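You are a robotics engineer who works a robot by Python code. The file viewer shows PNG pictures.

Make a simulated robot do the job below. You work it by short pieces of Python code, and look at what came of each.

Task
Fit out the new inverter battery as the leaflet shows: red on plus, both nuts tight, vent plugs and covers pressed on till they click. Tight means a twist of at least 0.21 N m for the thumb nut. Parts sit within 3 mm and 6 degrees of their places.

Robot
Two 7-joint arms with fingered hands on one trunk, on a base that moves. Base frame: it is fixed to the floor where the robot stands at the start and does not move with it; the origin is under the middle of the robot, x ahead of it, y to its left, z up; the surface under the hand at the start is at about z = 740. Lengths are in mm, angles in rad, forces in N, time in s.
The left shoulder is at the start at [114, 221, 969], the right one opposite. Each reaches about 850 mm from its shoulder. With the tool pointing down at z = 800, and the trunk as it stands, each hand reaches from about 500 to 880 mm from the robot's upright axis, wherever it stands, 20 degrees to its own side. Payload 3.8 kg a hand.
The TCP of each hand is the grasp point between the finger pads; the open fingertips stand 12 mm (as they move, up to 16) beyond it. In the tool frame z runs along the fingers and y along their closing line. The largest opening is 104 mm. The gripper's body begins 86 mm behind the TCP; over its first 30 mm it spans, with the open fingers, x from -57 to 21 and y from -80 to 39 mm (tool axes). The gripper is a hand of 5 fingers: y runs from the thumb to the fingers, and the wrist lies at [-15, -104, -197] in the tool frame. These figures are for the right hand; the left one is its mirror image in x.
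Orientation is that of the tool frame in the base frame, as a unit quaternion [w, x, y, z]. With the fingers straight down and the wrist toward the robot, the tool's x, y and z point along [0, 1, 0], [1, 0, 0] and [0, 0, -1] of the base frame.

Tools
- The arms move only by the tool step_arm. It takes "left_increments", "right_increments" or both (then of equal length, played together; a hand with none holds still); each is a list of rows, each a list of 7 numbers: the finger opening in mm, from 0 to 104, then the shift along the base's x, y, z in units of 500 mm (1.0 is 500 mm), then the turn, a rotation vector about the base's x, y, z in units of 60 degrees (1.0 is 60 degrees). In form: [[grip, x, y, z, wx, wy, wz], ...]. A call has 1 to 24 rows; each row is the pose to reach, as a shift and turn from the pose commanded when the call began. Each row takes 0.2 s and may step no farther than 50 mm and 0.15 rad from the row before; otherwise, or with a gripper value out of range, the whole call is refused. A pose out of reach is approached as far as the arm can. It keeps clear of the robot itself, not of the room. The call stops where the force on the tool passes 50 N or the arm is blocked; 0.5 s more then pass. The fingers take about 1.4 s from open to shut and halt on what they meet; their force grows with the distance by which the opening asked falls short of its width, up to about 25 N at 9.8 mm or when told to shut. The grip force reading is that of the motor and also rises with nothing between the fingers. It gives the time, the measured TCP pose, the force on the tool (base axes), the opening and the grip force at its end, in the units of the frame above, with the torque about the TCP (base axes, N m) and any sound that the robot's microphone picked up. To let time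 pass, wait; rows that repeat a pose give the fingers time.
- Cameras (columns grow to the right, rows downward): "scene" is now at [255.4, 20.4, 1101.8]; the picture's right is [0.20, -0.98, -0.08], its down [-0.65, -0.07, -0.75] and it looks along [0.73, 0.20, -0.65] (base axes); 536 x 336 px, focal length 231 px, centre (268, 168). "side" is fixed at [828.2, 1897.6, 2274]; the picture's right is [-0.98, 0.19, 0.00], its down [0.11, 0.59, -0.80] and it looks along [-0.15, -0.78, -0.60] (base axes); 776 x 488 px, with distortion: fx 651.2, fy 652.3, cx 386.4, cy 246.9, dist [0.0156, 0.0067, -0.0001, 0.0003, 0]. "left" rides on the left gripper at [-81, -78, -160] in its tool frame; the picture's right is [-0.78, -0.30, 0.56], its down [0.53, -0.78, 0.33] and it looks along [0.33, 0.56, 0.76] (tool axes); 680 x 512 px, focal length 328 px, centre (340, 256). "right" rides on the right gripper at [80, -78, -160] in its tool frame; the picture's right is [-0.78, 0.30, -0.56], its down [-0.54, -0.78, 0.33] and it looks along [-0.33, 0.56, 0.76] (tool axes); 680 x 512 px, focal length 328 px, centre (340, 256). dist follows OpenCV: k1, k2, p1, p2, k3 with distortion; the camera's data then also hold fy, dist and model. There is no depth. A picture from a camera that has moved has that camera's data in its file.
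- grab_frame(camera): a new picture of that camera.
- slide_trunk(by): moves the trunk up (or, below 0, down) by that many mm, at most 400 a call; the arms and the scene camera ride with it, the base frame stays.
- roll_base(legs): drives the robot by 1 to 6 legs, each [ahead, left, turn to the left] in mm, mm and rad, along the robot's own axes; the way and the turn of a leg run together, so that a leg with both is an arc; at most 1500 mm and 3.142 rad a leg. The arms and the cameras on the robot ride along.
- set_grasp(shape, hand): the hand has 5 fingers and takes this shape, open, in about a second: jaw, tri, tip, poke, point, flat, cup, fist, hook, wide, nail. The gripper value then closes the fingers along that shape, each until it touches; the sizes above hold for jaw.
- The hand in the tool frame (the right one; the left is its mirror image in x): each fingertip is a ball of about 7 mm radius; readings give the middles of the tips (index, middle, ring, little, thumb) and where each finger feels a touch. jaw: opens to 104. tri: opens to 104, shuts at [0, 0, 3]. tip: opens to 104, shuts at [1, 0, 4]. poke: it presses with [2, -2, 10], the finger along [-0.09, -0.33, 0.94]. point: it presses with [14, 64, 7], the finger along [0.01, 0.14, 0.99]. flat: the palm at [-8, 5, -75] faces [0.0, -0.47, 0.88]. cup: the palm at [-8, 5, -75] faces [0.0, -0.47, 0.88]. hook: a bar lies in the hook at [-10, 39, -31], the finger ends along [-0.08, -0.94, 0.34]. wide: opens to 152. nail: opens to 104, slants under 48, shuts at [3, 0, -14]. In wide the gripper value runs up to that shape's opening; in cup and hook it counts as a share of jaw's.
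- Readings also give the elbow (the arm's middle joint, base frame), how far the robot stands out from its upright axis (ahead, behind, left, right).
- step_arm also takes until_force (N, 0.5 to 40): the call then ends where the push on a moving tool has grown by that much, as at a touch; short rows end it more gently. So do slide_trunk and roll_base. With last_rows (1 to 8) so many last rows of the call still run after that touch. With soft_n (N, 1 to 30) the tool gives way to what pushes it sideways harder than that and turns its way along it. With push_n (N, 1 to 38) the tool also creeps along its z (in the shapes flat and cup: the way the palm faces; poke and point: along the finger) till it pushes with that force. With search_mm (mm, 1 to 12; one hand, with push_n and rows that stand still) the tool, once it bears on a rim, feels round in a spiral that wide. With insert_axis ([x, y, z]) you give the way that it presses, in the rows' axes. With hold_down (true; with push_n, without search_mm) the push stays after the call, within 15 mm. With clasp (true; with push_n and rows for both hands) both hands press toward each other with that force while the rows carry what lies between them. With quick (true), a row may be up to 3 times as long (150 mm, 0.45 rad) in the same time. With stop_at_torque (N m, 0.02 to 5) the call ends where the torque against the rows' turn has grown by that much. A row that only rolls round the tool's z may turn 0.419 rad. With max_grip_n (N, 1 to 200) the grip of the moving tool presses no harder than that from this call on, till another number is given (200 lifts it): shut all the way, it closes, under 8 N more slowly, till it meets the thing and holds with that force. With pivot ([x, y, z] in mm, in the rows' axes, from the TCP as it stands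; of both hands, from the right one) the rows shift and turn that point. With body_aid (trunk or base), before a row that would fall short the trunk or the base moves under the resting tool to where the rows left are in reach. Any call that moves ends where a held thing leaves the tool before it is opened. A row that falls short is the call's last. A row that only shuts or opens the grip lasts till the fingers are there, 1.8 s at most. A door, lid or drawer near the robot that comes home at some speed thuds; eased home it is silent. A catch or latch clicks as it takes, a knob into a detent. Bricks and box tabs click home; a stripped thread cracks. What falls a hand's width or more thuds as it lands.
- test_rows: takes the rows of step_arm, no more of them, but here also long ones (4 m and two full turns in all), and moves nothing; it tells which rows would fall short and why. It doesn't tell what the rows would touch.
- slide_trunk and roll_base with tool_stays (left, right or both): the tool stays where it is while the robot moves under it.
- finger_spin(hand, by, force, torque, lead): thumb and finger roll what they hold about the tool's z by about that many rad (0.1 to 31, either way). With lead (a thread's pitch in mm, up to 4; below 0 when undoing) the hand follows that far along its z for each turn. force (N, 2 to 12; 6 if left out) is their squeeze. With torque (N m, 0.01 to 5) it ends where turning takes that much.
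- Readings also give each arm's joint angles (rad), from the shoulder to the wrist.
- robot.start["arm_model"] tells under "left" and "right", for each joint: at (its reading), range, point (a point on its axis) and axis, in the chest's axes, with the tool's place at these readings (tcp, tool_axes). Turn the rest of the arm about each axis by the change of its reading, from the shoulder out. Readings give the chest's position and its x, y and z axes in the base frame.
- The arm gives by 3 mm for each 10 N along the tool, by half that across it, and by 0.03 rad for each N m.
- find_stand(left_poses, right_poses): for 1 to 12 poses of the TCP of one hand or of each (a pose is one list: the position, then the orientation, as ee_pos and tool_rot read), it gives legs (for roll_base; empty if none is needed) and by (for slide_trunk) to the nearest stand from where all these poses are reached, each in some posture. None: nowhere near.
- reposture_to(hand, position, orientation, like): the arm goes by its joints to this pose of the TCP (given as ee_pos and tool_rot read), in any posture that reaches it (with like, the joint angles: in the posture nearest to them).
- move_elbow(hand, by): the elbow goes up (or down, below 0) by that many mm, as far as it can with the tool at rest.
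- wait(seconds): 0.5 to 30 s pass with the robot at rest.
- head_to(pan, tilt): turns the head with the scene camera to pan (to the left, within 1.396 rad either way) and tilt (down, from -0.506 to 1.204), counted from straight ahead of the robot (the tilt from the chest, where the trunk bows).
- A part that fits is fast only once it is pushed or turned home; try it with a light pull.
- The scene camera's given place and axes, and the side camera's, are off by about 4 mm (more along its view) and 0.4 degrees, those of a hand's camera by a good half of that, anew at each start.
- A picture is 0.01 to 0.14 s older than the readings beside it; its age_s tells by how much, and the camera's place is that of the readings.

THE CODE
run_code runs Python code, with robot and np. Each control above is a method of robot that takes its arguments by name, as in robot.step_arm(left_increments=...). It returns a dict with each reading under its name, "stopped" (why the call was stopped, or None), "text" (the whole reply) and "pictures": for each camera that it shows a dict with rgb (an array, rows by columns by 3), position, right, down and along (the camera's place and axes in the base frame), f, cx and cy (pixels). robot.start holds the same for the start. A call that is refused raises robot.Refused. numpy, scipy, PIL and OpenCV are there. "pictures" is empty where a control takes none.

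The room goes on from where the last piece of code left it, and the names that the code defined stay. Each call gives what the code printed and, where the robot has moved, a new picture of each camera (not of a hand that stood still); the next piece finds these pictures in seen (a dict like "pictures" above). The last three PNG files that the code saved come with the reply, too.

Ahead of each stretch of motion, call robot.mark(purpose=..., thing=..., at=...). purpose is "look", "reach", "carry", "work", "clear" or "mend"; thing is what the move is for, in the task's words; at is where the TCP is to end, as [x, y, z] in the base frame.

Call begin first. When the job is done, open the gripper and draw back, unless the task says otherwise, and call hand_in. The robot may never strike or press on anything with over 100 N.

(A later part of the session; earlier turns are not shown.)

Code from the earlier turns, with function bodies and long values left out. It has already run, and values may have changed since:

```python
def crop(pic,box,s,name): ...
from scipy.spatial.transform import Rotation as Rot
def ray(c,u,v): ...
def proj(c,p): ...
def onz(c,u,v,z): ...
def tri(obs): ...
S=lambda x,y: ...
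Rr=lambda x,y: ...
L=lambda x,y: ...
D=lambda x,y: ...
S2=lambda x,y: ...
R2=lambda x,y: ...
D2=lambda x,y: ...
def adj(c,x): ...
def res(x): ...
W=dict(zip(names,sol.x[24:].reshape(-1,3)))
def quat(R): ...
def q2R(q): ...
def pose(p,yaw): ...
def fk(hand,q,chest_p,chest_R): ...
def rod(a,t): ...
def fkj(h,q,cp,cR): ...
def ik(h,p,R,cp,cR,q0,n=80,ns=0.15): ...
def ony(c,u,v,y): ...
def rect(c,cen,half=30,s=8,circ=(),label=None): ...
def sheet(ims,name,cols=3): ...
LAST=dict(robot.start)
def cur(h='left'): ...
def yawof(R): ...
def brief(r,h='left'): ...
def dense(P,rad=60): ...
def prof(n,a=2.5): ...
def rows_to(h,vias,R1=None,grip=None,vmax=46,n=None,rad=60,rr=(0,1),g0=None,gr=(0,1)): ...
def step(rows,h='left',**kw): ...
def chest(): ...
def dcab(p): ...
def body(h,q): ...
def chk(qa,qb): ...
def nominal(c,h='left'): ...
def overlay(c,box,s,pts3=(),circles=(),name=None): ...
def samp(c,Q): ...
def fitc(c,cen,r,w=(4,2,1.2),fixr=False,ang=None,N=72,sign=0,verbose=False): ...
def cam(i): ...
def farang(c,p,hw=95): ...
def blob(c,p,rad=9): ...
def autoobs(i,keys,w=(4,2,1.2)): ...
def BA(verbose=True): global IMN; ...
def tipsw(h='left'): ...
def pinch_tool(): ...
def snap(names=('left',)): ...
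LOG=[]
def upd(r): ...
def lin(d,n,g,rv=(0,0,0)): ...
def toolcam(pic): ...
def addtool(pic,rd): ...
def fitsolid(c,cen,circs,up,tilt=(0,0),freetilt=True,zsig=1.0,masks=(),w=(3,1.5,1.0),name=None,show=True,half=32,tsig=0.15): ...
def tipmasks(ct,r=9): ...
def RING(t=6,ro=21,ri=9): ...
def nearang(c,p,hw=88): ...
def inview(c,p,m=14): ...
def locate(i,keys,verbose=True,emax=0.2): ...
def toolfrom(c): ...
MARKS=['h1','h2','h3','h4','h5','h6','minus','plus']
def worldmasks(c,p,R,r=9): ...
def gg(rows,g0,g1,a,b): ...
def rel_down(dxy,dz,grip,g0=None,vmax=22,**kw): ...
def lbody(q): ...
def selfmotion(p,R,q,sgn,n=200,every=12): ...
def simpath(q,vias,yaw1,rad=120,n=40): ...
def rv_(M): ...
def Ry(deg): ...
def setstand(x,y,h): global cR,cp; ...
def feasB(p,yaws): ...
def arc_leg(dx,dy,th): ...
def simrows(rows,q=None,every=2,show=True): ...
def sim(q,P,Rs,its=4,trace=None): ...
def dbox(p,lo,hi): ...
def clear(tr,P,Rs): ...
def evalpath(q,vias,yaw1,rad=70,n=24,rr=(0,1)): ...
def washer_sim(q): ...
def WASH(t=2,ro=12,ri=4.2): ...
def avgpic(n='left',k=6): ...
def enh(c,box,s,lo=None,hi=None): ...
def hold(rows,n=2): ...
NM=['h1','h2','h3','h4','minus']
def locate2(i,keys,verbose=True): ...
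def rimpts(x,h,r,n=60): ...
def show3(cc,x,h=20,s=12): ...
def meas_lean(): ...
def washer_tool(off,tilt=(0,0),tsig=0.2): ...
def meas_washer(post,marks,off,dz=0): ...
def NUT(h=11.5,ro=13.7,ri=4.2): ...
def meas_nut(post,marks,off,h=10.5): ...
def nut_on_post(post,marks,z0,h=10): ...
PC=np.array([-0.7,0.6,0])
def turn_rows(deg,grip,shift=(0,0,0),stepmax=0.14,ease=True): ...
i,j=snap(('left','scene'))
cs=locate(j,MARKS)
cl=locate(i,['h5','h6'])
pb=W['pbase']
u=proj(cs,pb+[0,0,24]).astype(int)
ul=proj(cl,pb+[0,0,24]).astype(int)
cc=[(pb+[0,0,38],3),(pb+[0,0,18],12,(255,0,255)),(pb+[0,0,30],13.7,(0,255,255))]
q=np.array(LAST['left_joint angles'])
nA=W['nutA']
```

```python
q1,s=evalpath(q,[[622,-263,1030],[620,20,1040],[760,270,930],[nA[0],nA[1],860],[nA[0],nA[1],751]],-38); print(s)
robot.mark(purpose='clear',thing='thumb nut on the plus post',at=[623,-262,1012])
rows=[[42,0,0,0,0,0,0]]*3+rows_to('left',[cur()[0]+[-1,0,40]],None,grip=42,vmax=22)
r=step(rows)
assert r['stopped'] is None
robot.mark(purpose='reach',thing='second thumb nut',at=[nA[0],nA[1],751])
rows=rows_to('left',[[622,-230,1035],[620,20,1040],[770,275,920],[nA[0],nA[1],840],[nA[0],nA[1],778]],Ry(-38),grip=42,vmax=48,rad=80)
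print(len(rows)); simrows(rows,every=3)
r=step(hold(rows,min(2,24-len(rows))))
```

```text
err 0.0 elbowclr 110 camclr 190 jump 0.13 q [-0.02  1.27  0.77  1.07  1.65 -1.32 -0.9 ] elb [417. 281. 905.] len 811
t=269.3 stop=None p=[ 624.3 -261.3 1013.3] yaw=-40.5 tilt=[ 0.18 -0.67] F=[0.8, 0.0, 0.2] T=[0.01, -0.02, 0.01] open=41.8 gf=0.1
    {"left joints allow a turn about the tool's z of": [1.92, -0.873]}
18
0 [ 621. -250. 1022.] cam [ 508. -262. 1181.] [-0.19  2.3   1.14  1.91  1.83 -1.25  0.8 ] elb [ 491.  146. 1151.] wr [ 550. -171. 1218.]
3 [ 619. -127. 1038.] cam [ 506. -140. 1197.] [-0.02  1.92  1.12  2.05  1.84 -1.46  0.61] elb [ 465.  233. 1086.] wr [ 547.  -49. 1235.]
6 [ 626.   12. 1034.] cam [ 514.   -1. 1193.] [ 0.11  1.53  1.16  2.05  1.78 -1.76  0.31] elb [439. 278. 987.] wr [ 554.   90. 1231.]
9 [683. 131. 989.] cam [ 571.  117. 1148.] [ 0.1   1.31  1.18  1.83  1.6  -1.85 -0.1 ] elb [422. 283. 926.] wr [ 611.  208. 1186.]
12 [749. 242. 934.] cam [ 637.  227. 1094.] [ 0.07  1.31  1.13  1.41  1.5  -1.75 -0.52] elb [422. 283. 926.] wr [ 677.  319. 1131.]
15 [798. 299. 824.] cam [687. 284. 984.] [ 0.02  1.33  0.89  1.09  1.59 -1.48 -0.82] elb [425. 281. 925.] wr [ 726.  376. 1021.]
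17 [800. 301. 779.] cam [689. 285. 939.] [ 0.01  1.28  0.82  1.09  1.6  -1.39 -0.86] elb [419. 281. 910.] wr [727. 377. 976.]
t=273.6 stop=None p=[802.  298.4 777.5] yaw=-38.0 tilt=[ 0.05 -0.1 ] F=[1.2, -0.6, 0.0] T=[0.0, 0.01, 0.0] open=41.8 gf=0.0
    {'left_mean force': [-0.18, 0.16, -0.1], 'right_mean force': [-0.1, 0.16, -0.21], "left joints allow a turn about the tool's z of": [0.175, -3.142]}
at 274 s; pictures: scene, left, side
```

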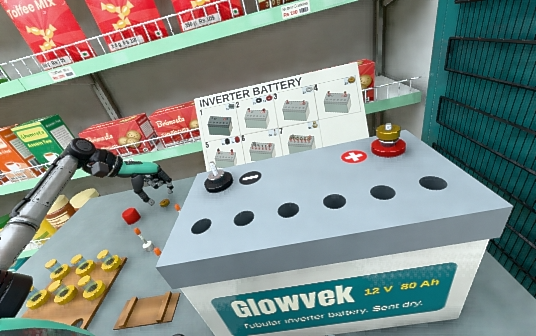

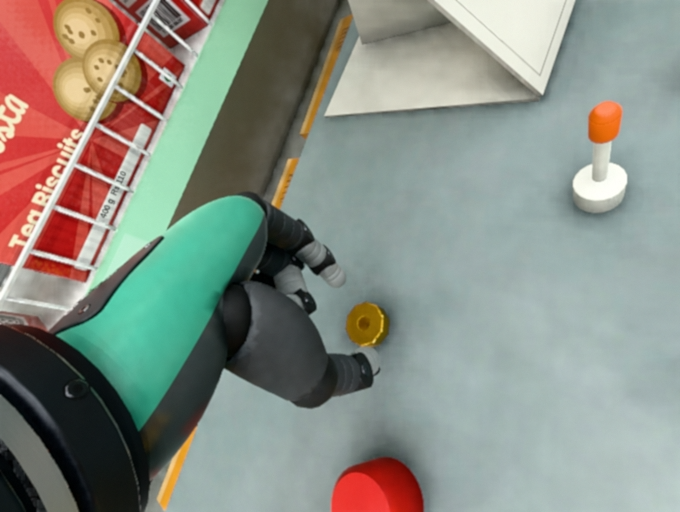

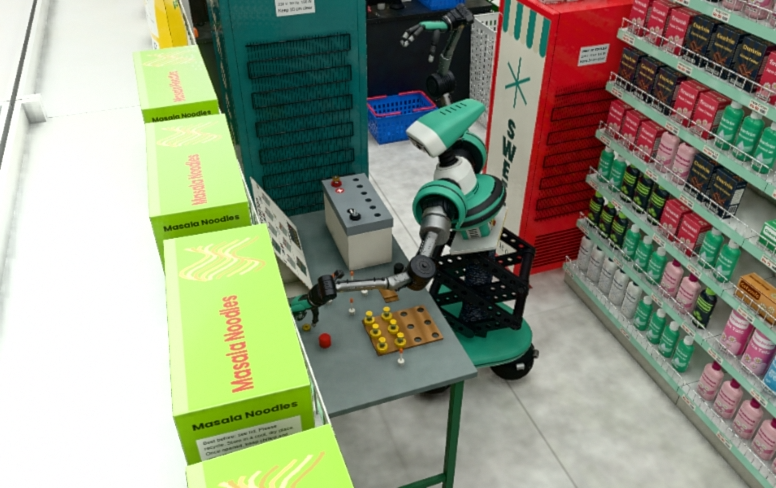

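```python
i,j=snap(('left','scene'))
cl=cam(i); p,R=toolfrom(cl); print(p,cur()[0])
x1,e1,a=fitsolid(cl,[nA[0],nA[1],752.5],NUT(10),[0,0,1],masks=worldmasks(cl,p,R,8.5),zsig=0.05,half=24,w=(4,2,1,0.7),freetilt=False)
print(x1,e1,'rel',x1[:3]-p,'tool',R.T@(x1[:3]-p))
cs=locate(j,MARKS); pb=W['pbase']; u=proj(cs,pb+[0,0,24]).astype(int)
ca=dict(cs); ca['rgb']=avgpic('scene',4)['rgb']
cc=[(pb+[0,0,38],3),(pb+[0,0,18],12,(255,0,255)),(pb+[0,0,31],13.7,(0,255,255))]
sheet([a,overlay(ca,(u[0]-20,u[1]-20,u[0]+20,u[1]+20),12),overlay(ca,(u[0]-20,u[1]-20,u[0]+20,u[1]+20),12,[],cc)],'a.png',3)
```

```text
[801.27 299.29 776.91] [802.  298.4 777.5]
[801.92 300.36 752.49   0.    -0.  ] 0.22468284141913109 rel [  0.65   1.06 -24.42] tool [ 1.29 -0.13 24.42]
scene57 ['h1', 'h2', 'h3', 'h4', 'h5', 'h6', 'minus', 'plus'] rms px 0.06 corr [ 0.24  0.28 -0.38] [-0.02  0.04 -0.01]
at 274 s; pictures: a.png
```

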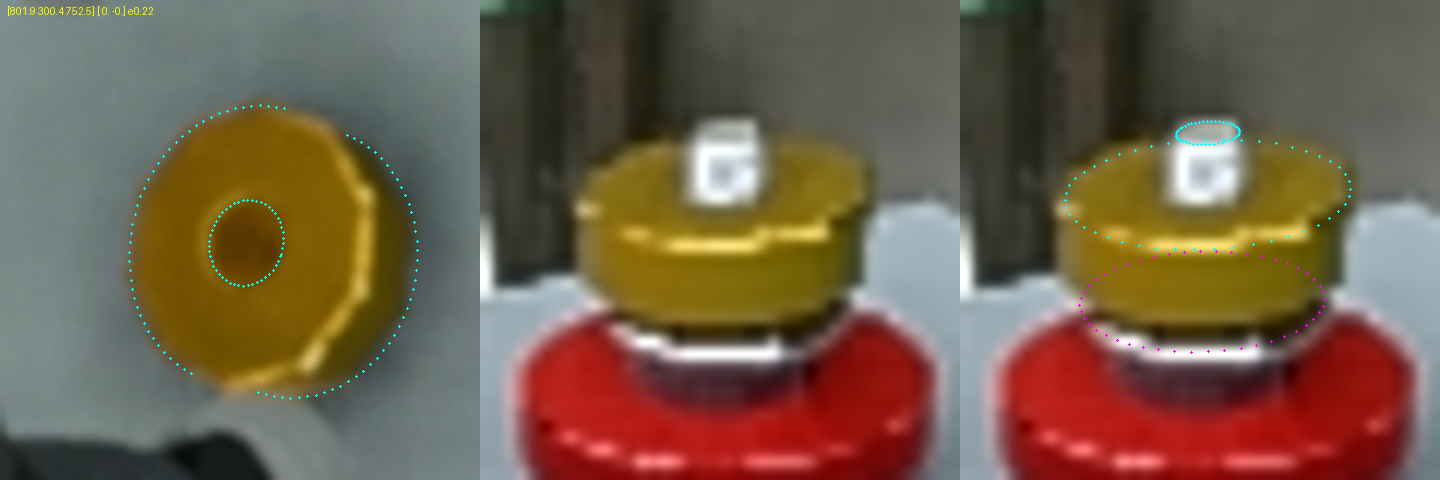

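```python
d=(x1[:3]-p-R@PC)[:2]; print(d)
r=rel_down(d,-22.5,42,vmax=10)
i=snap(('left',)); cl=cam(i); p,R=toolfrom(cl)
x1,e1,a=fitsolid(cl,[801.9,300.4,752.5],NUT(10),[0,0,1],masks=worldmasks(cl,p,R,8.5),zsig=0.05,half=24,w=(4,2,1,0.7),freetilt=False)
print(x1,e1,'rel',x1[:3]-p,'tool',R.T@(x1[:3]-p)); a.save('a.png')
```

```text
[0.61 1.99]
t=274.9 stop=None p=[800.9 301.7 754.9] yaw=-38.0 tilt=[0. 0.] F=[0.4, 0.8, -0.6] T=[0.0, -0.02, -0.01] open=41.8 gf=0.0
    {"left joints allow a turn about the tool's z of": [0.175, -3.142]}
[802.18 299.82 752.49   0.    -0.  ] 0.333850795309679 rel [ 1.3  -1.52 -2.58] tool [-0.39  1.96  2.58]
at 275 s; pictures: scene, left, side, a.png
```

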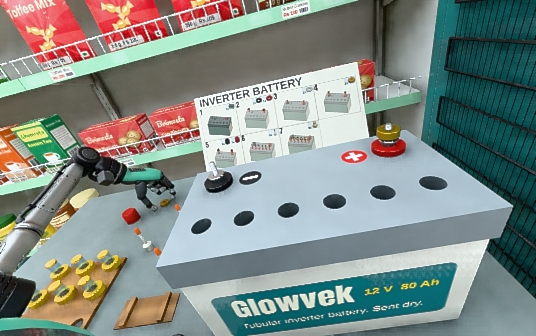

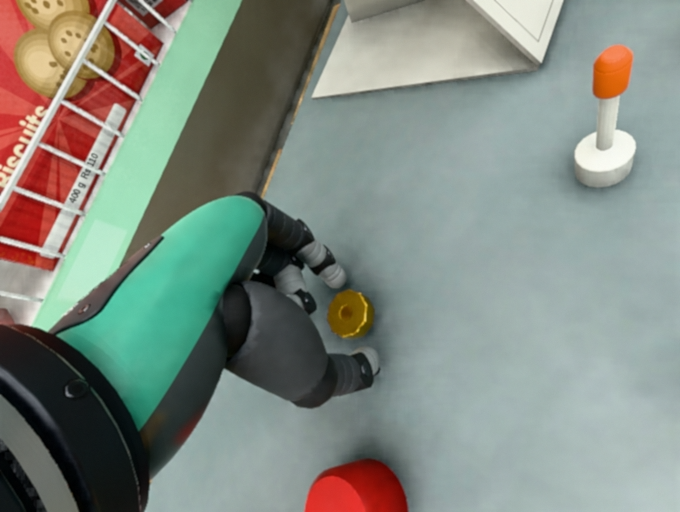

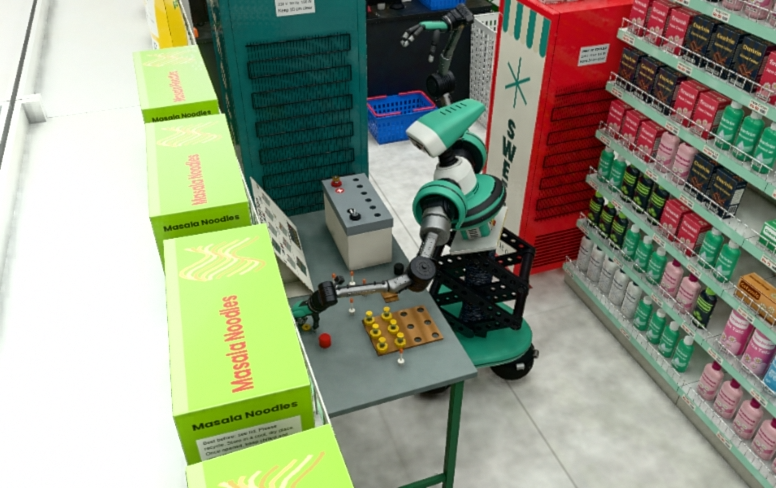

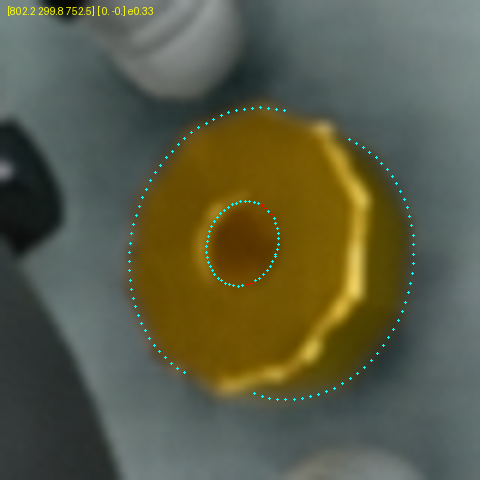

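```python
d=R@np.array([0.2,0.9,0]); 
r=step(lin([d[0],d[1],-5.5],4,38),until_force=1.5)
r=step([[0,0,0,0.3/500,0,0,0]]*2,max_grip_n=8)
print(r['left_fingertips'], r.get('left_touch'))
robot.mark(purpose='carry',thing='second thumb nut to the minus post',at=[584.6,-26.5,980])
r=step(lin([0,0,26],3,0))
i=snap(('left',)); cl=cam(i); p,R=toolfrom(cl)
x1,e1,a=fitsolid(cl,p+R@[-0.7,1,-1.2],NUT(10),[0,0,1],masks=worldmasks(cl,p,R,8.5),zsig=0.05,half=24,w=(3,2,1,0.7))
print(x1,e1,'tool',R.T@(x1[:3]-p),np.degrees(x1[3:])); a.save('a.png'); print(r['left_fingertips'], r.get('left_touch'))
```

```text
t=276.2 stop=stopped in row 4 (left hand): the force on the tool changed by as much as was asked; the commanded pose now lies on the row's line, as far along as the tool got p=[802.5 301.6 752.3] yaw=-38.0 tilt=[0. 0.] F=[0.9, 0.5, 0.3] T=[0.02, 0.02, -0.01] open=36.9 gf=0.1
    {'left_touch': [None, None, None, None, [-3.9, -31.0, 12.5]], "left joints allow a turn about the tool's z of": [0.175, -3.142], 'stopped in row 4 (left hand)': "the force on the tool changed by as much as was asked; the commanded pose now lies on the row's line, as far along as the tool got"}
t=277.1 stop=None p=[802.1 300.  753.2] yaw=-38.0 tilt=[0. 0.] F=[0.8, -0.2, -0.3] T=[-0.03, -0.03, -0.01] open=21.3 gf=7.6
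    {'left_touch': [[0.2, 13.5, 4.5], None, None, None, [0.1, -12.7, 2.5]], "left joints allow a turn about the tool's z of": [0.175, -3.142]}
[[0.2, 19.1, 4.0], [8.5, -4.4, -46.6], [25.0, -7.1, -54.7], [37.5, -9.2, -61.9], [-0.4, -20.2, 2.7]] [[0.2, 13.5, 4.5], None, None, None, [0.1, -12.7, 2.5]]
t=278.3 stop=None p=[801.7 301.  779.2] yaw=-38.0 tilt=[0. 0.] F=[0.2, -0.6, -0.2] T=[0.0, 0.02, 0.0] open=22.7 gf=8.0
    {'left_touch': [[0.1, 13.9, 4.1], None, None, None, [0.1, -13.5, 3.3]], "left joints allow a turn about the tool's z of": [0.175, -3.142]}
[801.82 299.94 779.04   0.     0.04] 0.35104781942726254 tool [-1.11  0.21 -1.19] [0.14 2.03]
[[-0.2, 18.7, 3.5], [8.2, -4.0, -57.3], [24.8, -5.6, -63.8], [37.1, -5.5, -68.9], [0.0, -19.6, 3.0]] [[0.1, 13.9, 4.1], None, None, None, [0.1, -13.5, 3.3]]
at 278 s; pictures: scene, left, side, a.png
```

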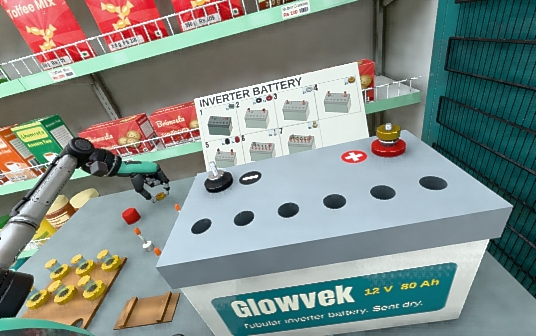

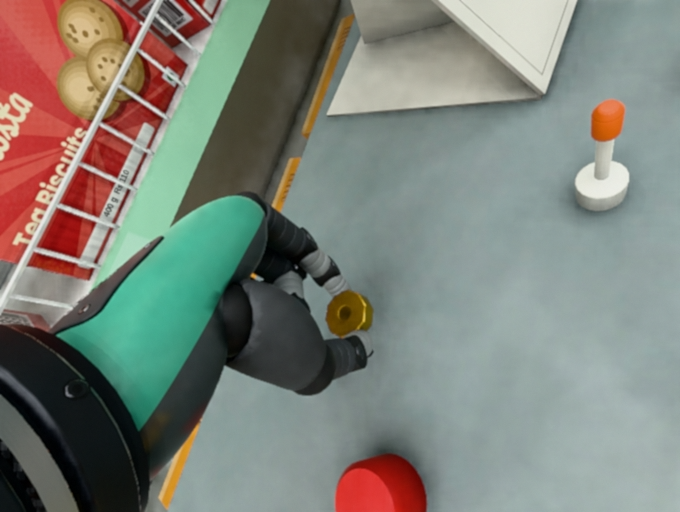

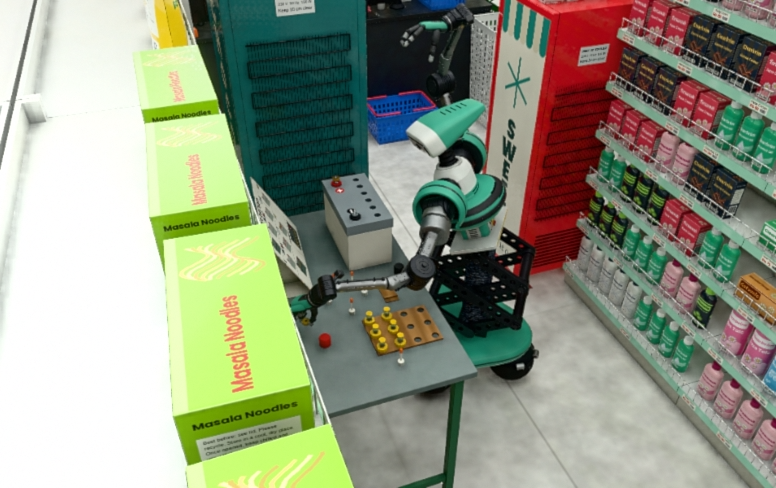

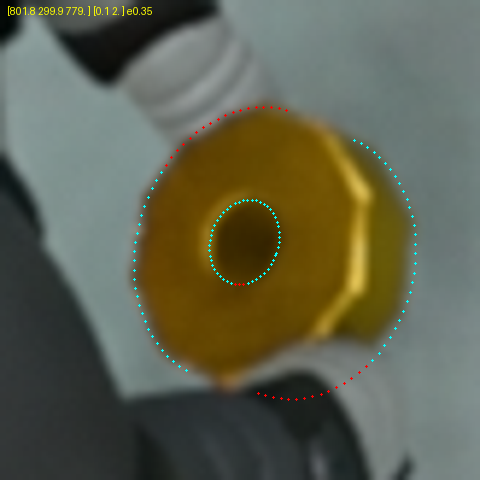

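```python
nb=W['nbase']
rows=rows_to('left',[[795,295,850],[700,180,1005],[600,5,1030],[nb[0]+0.5,nb[1]+0.5,1018],[nb[0]+0.5,nb[1]+0.5,1000]],Ry(-42),grip=0,vmax=42,rad=70)
print(len(rows)); simrows(rows,every=3)
r=step(hold(rows,2))
dh,ds,p=meas_nut('nbase',NM,np.array([-1.1,0.2,-1.2]),h=10)
```

```text
15
0 [800. 301. 794.] cam [688. 285. 953.] [-0.03  1.3   0.86  1.09  1.62 -1.41 -0.85] elb [420. 282. 917.] wr [726. 377. 991.]
3 [770. 267. 892.] cam [ 658.  253. 1051.] [-0.03  1.31  1.1   1.3   1.53 -1.64 -0.65] elb [418. 285. 925.] wr [ 698.  344. 1089.]
6 [715. 199. 979.] cam [ 603.  187. 1139.] [ 0.03  1.34  1.24  1.58  1.57 -1.84 -0.35] elb [421. 285. 934.] wr [ 644.  278. 1176.]
9 [ 655.  103. 1019.] cam [ 542.   93. 1179.] [ 0.06  1.38  1.26  1.89  1.7  -1.87  0.01] elb [425. 284. 947.] wr [ 585.  183. 1216.]
12 [ 595.   -4. 1029.] cam [ 482.  -12. 1188.] [ 0.07  1.51  1.24  2.15  1.83 -1.77  0.38] elb [436. 280. 982.] wr [ 526.   77. 1226.]
14 [ 584.  -25. 1003.] cam [ 472.  -33. 1163.] [ 0.04  1.48  1.21  2.26  1.81 -1.71  0.44] elb [435. 281. 974.] wr [ 516.   56. 1200.]
t=281.9 stop=None p=[ 585.9  -26.2 1001.8] yaw=-41.5 tilt=[-0.25  0.27] F=[-0.2, -0.4, -1.0] T=[-0.02, -0.01, -0.01] open=22.8 gf=8.0
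    {'left_mean force': [-0.12, -0.15, -0.19], 'left_touch': [[-1.2, 13.7, 4.1], None, None, None, [0.4, -12.8, 2.6]], 'right_mean force': [0.08, 0.56, -0.35], "left joints allow a turn about the tool's z of": [2.618, -2.443]}
tcp [ 585.08  -26.09 1000.41] nut [ 584.96  -27.32 1001.61] tilt [1.72 2.08] tool [-1.01  0.72 -1.2 ] d [-0.37  0.78]
  stereo [ 585.19  -26.86 1000.51] [0.6, 0.6] tool [-0.5   0.59 -0.09] d [-0.61  0.31]
at 282 s; pictures: scene, left, side, a.png
```

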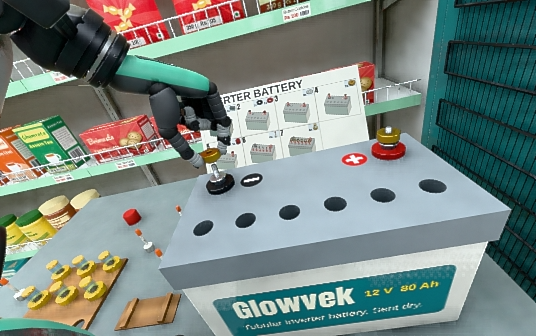

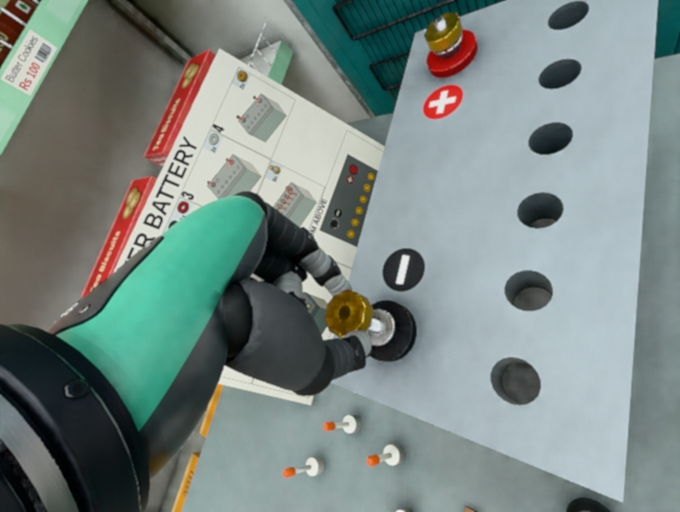

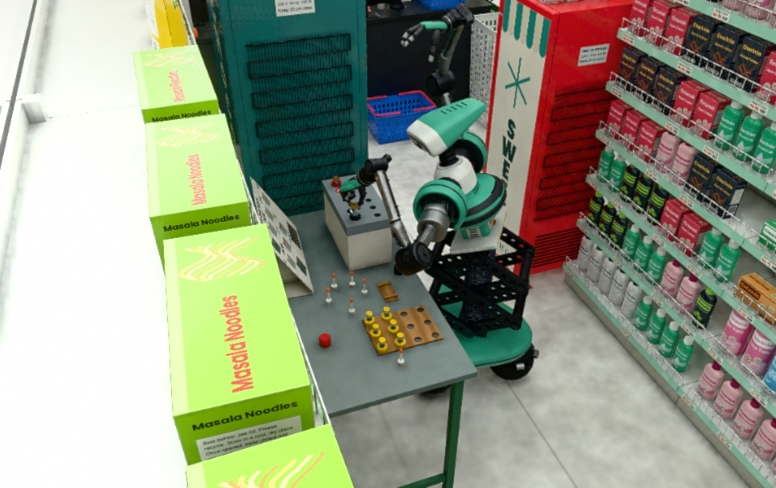

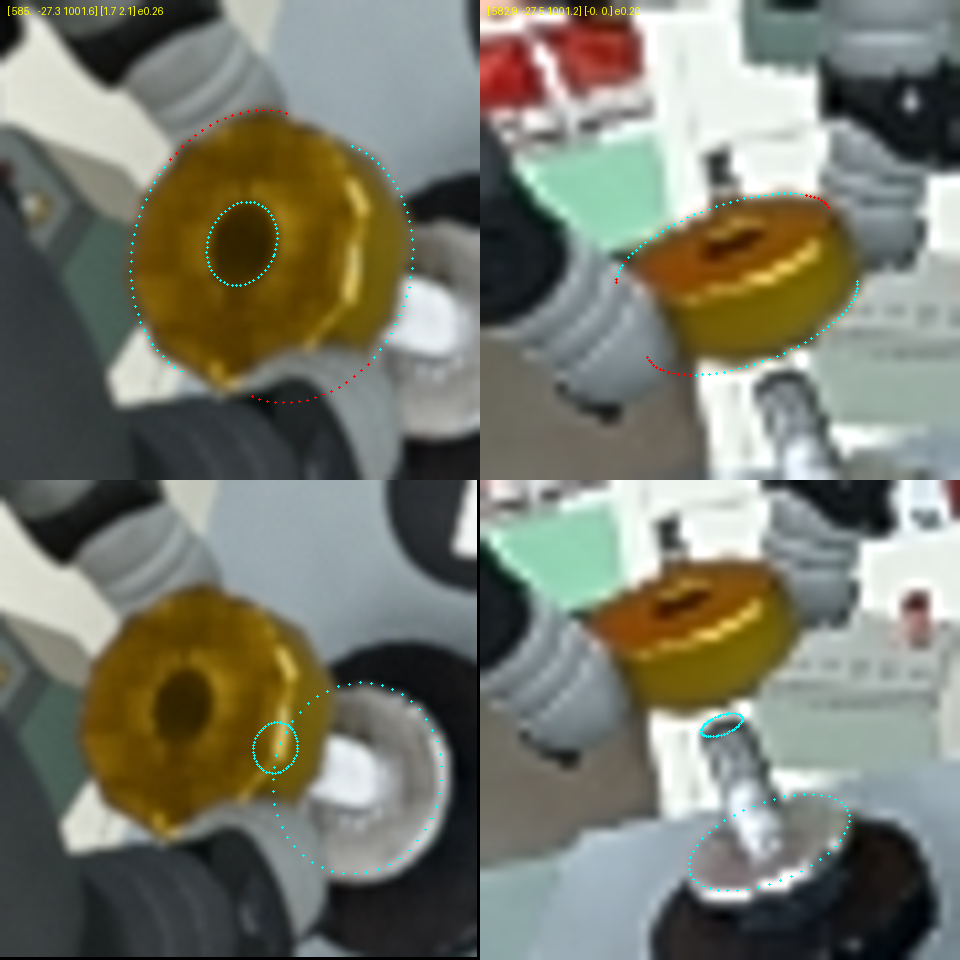

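```python
d=(dh+ds)/2
r=rel_down(d,-6,0,vmax=4)
dh,ds,p=meas_nut('nbase',NM,np.array([-0.8,0.65,-0.7]),h=10)
```

```text
t=282.5 stop=None p=[585.2 -26.4 993.7] yaw=-41.5 tilt=[-0.25  0.27] F=[-0.8, 0.0, -0.4] T=[0.01, -0.01, 0.0] open=22.8 gf=8.3
    {'left_touch': [[-0.7, 14.3, 3.5], None, None, None, [-0.2, -12.9, 3.5]], "left joints allow a turn about the tool's z of": [2.618, -2.443]}
tcp [584.56 -25.28 994.24] nut [584.9  -26.44 994.94] tilt [1.3  2.82] tool [-0.65  1.02 -0.7 ] d [-0.31 -0.1 ]
  stereo [584.92 -26.02 994.16] [0.6, 0.6] tool [-0.32  0.75  0.08] d [-0.33 -0.53]
at 283 s; pictures: scene, left, side, a.png
```

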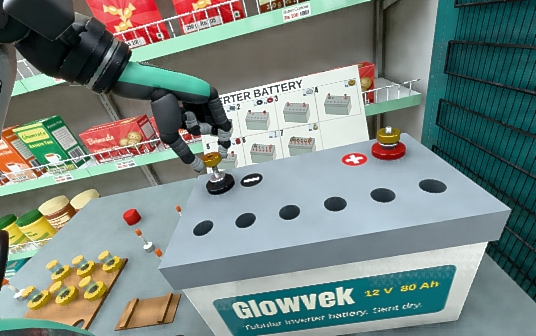

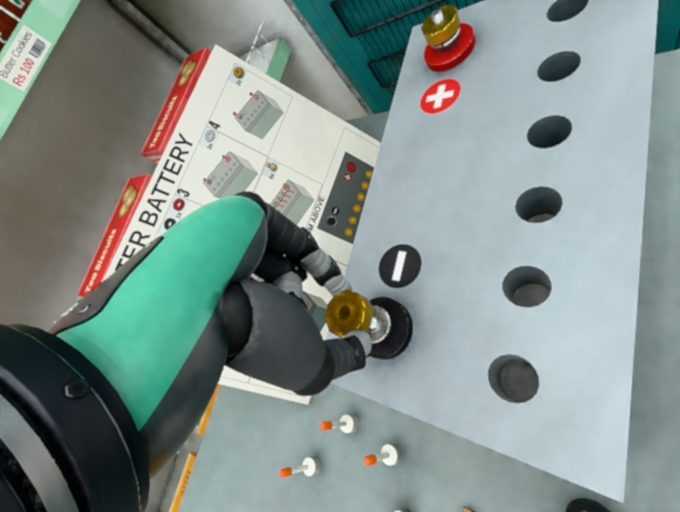

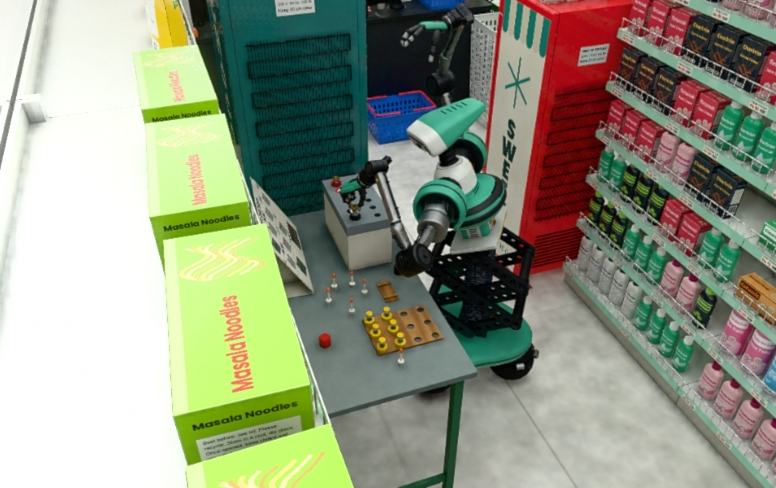

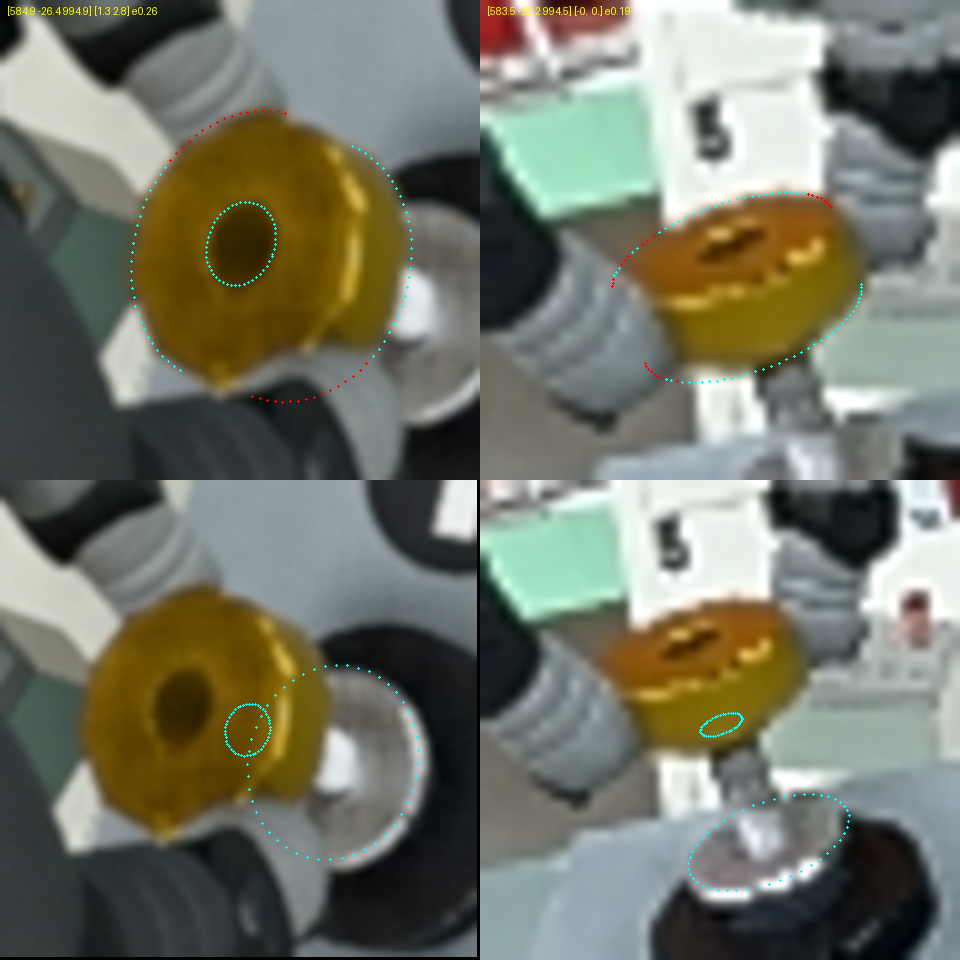

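```python
rows=[[0,-0.2/500*min(1,(k+1)/3),-0.2/500*min(1,(k+1)/3),-17*(k+1)/10/500,0,0,0] for k in range(10)]
r=step(rows,until_force=3)
dh,ds,p=meas_nut('nbase',NM,np.array([-0.6,0.8,-0.5]),h=10)
```

```text
t=285.3 stop=stopped in row 10 (left hand): the force on the tool changed by as much as was asked; the commanded pose now lies on the row's line, as far along as the tool got p=[584.4 -24.9 979.3] yaw=-41.5 tilt=[-0.25  0.27] F=[-0.8, -0.4, 0.9] T=[-0.03, 0.02, 0.01] open=23.1 gf=7.7
    {'left_touch': [[-0.8, 14.2, 4.0], None, None, None, [-0.7, -13.3, 3.1]], "left joints allow a turn about the tool's z of": [3.142, -2.793], 'stopped in row 10 (left hand)': "the force on the tool changed by as much as was asked; the commanded pose now lies on the row's line, as far along as the tool got"}
tcp [584.23 -24.92 979.55] nut [584.29 -26.77 980.05] tilt [-1.24 -0.29] tool [-1.35  1.27 -0.5 ] d [0.29 0.23]
  stereo [584.01 -26.79 980.44] [0.0, 0.0] tool [-1.56  1.07 -0.88] d [0.57 0.25]
at 285 s; pictures: scene, left, side, a.png
```

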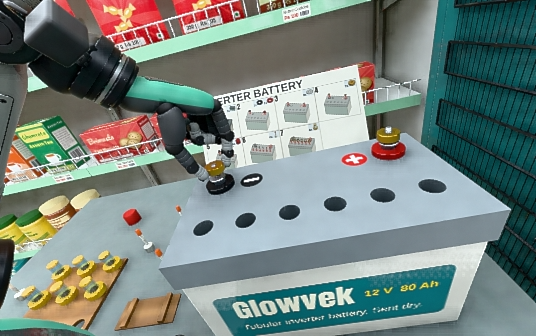

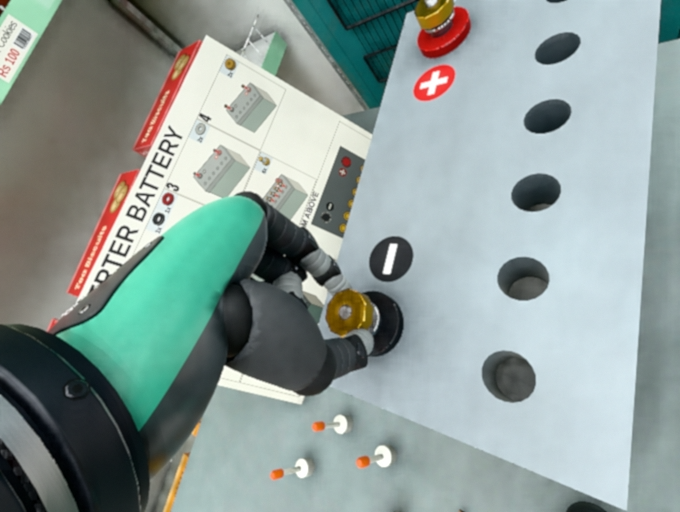

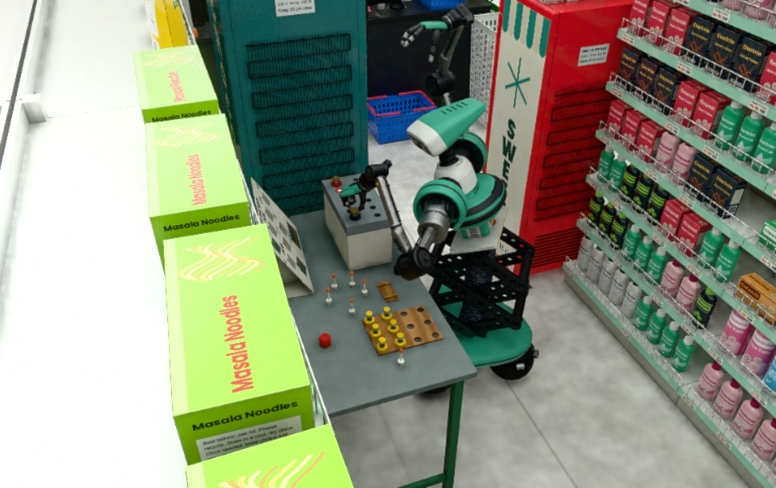

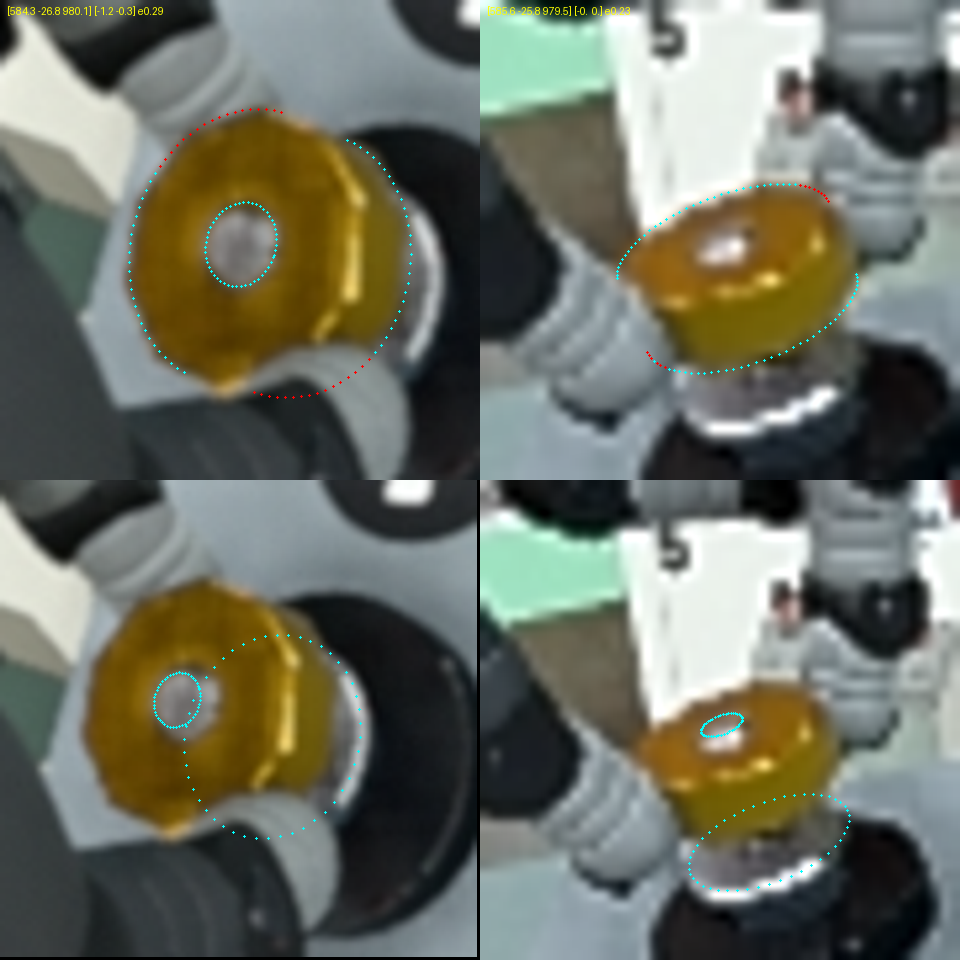

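```python
robot.mark(purpose='work',thing='thumb nut on the minus post',at=[584.6,-25.8,973.8])
r=step(lin([0.3,-0.7,0],2,0),push_n=2.5)
r=upd(robot.finger_spin(hand='left',by=16.5,lead=1.25)); brief(r); print(r['text'][:300])
z,p=nut_on_post('nbase',NM,977)
```

```text
t=285.9 stop=None p=[584.4 -24.8 979.4] yaw=-41.5 tilt=[-0.25  0.27] F=[-0.6, -0.8, 0.6] T=[-0.01, -0.04, 0.02] open=23.1 gf=8.4
    {'left_touch': [[-0.5, 14.5, 4.3], None, None, None, [-1.1, -12.8, 3.2]], "left joints allow a turn about the tool's z of": [3.142, -2.793]}
t=337.4 stop=None p=[584.8 -24.8 976.3] yaw=-41.5 tilt=[-0.25  0.27] F=[0.3, 0.4, -0.7] T=[-0.03, 0.0, -0.02] open=31.4 gf=0.1
    {'fingers rolled': 16.458, 'strokes': 26}
time_s: 337.4
left_ee_pos: [584.8, -24.8, 976.3]
left_tool_rot: [0.001, 0.912, 0.411, -0.003]
left_contact_force: [0.3, 0.4, -0.7]
left_wrist_torque: [-0.03, 0.0, -0.02]
left_opening: 31.4
left_grip_force: 0.1
left_shape: tip
left_fingertips: [[-0.7, 23.1, 4.0], [8.1, -2.1, -52.5], [25.1, -6.2, -58.
tcp [584.43 -25.04 975.83] nut top on axis [584.6  -26.86 975.18] e 0.26
at 337 s; pictures: scene, left, side, a.png
```

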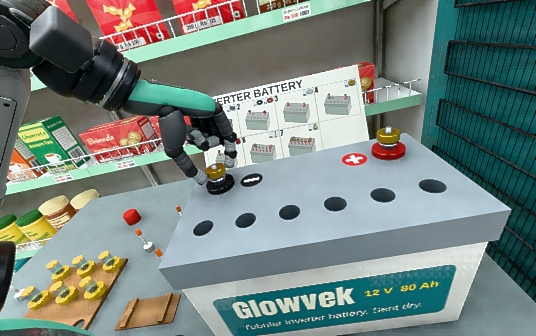

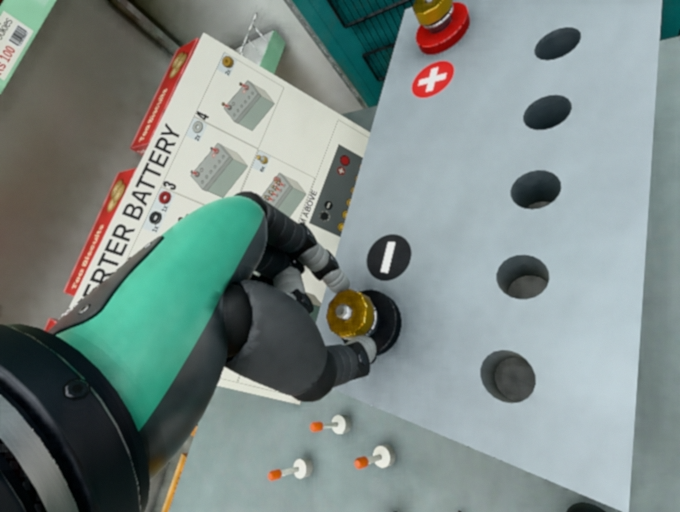

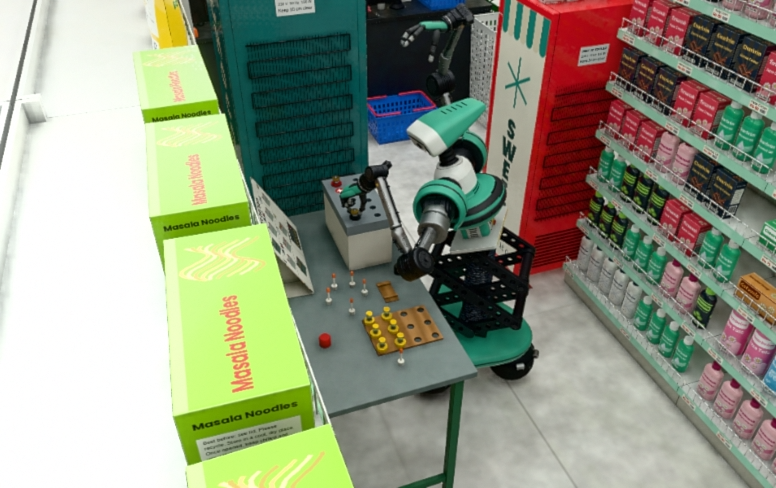

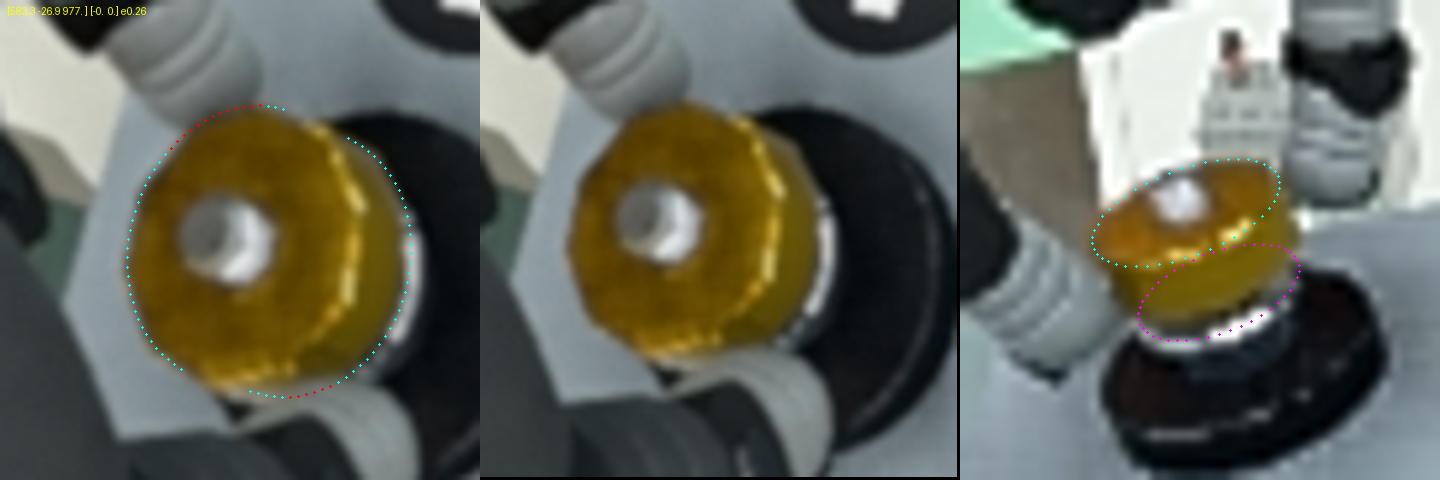

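```python
r=upd(robot.finger_spin(hand='left',by=3.6,lead=1.5)); brief(r)
z,p=nut_on_post('nbase',NM,974.5)
rows=turn_rows(-120,0); simrows(rows,every=4)
```

```text
t=356.0 stop=it turns too hard, or the strokes slip, at about 0.12 N m p=[585.2 -24.8 976.7] yaw=-41.5 tilt=[-0.25  0.27] F=[-0.5, 0.6, -0.2] T=[0.04, -0.02, 0.0] open=30.2 gf=0.1
    {'left_mean force': [0.37, -0.62, 0.09], 'right_mean force': [-0.04, 0.16, -0.03], 'fingers rolled': 3.526, 'strokes': 8}
tcp [584.83 -25.02 976.22] nut top on axis [584.6  -26.84 974.85] e 0.29
0 [584. -26. 975.] cam [ 473.  -29. 1136.] [ 0.11  1.39  1.09  2.31  1.77 -1.7   0.39] elb [431. 281. 947.] wr [ 521.   58. 1172.]
4 [584. -26. 975.] cam [ 486.   27. 1136.] [ 0.11  1.41  1.02  2.15  2.03 -1.65 -0.16] elb [434. 280. 952.] wr [ 572.   79. 1172.]
8 [584. -26. 975.] cam [ 528.   71. 1136.] [ 0.08  1.56  0.91  1.96  2.32 -1.69 -0.72] elb [446. 274. 989.] wr [ 628.   70. 1172.]
12 [584. -26. 975.] cam [ 586.   86. 1136.] [-0.03  1.77  0.85  1.81  2.54 -1.83 -1.26] elb [ 463.  253. 1042.] wr [ 671.   33. 1172.]
16 [584. -26. 975.] cam [ 633.   75. 1136.] [-0.13  1.92  0.87  1.74  2.61 -1.98 -1.65] elb [ 479.  227. 1074.] wr [ 688.   -8. 1172.]
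16 [584. -26. 975.] cam [ 633.   75. 1136.] [-0.13  1.92  0.87  1.74  2.61 -1.98 -1.65] elb [ 479.  227. 1074.] wr [ 688.   -8. 1172.]
at 356 s; pictures: scene, side, a.png
```

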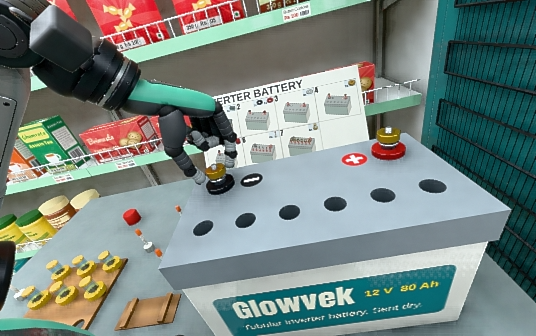

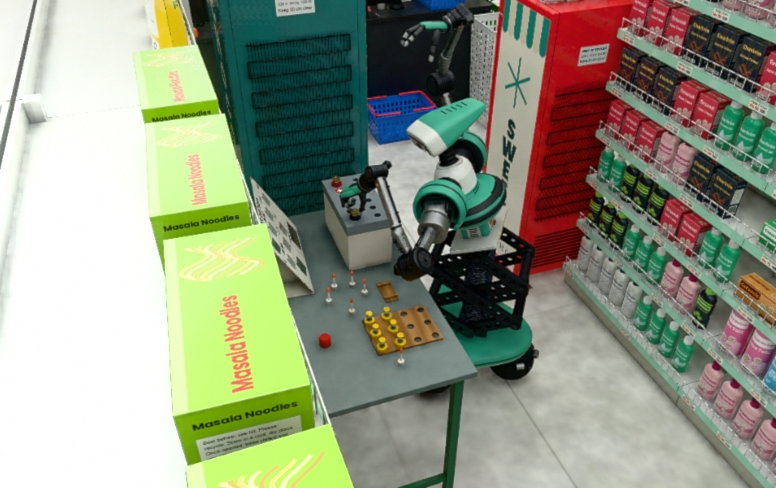

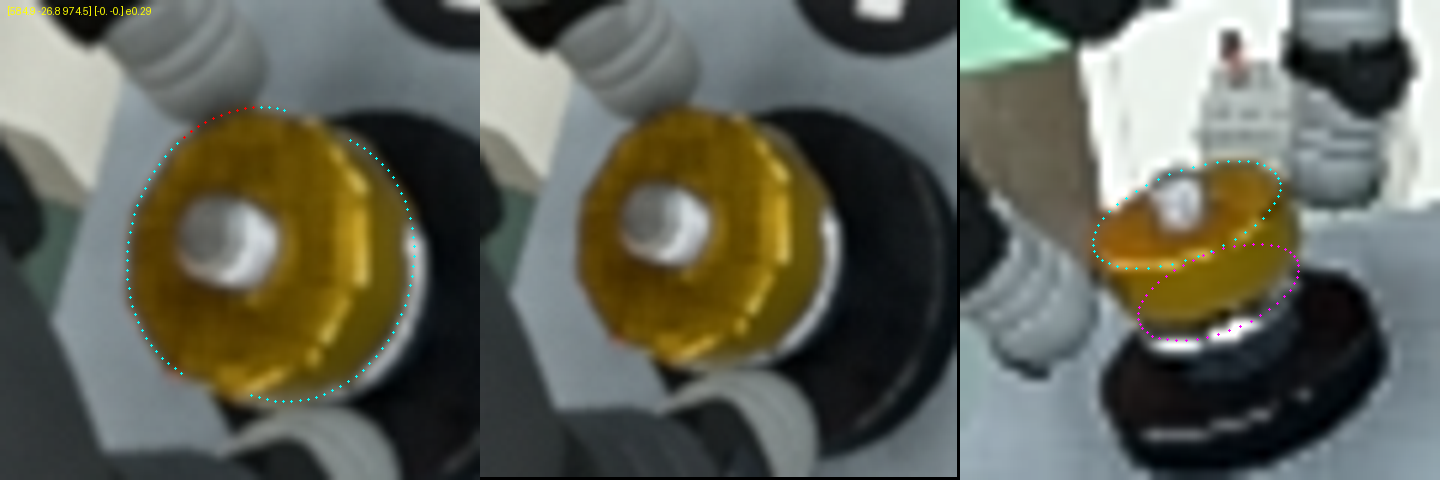

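```python
R=cur()[1]; d=np.r_[nb[:2],973.2]-R@np.array([-0.5,0.2,0])-p; print(d)
r=step(lin(d,2,31))
r=step([[0,0,0,0,0,0,0]]*3,max_grip_n=16)
print(r['left_fingertips'], r.get('left_touch'))
if r['left_grip_force']>12:
    r=step(turn_rows(-110,0,shift=(0,0,-0.3)),stop_at_torque=0.3)
    print(r['left_fingertips'], r.get('left_touch'))
```

```text
[-0.06 -1.01 -3.03]
t=356.7 stop=None p=[584.5 -25.9 973.6] yaw=-41.5 tilt=[-0.25  0.27] F=[0.0, -0.2, 0.2] T=[0.0, 0.0, -0.01] open=30.1 gf=0.0
    {"left joints allow a turn about the tool's z of": [3.142, -2.793]}
t=358.3 stop=None p=[584.6 -25.6 973.1] yaw=-41.3 tilt=[-0.25  0.27] F=[2.5, 1.2, 0.2] T=[0.01, -0.02, 0.11] open=21.4 gf=16.0
    {'left_mean force': [1.26, 0.78, 0.15], 'left_touch': [[-1.7, 14.8, 4.0], None, None, None, [0.2, -13.9, 2.5]], 'right_mean force': [-0.07, -0.17, -0.02], "left joints allow a turn about the tool's z of": [3.142, -2.793]}
[[-0.5, 18.0, 4.5], [7.1, -3.9, -56.2], [24.2, -6.1, -62.8], [36.1, -7.3, -68.9], [-1.3, -19.1, 2.1]] [[-1.7, 14.8, 4.0], None, None, None, [0.2, -13.9, 2.5]]
t=362.6 stop=None p=[580.3 -21.4 973.8] yaw=-152.0 tilt=[0.2  0.55] F=[-13.8, 11.6, 0.3] T=[-0.04, 0.08, 0.02] open=17.5 gf=15.7
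    {'left_touch': [[-1.8, 9.1, 3.4], None, None, None, [-4.1, -8.9, 1.3]], "left joints allow a turn about the tool's z of": [1.222, -4.712]}
[[-3.3, 11.9, 3.1], [8.2, -1.8, -59.1], [25.3, -4.0, -65.8], [37.1, -5.1, -71.5], [-8.2, -10.4, 0.8]] [[-1.8, 9.1, 3.4], None, None, None, [-4.1, -8.9, 1.3]]
at 363 s; pictures: scene, left, side
```

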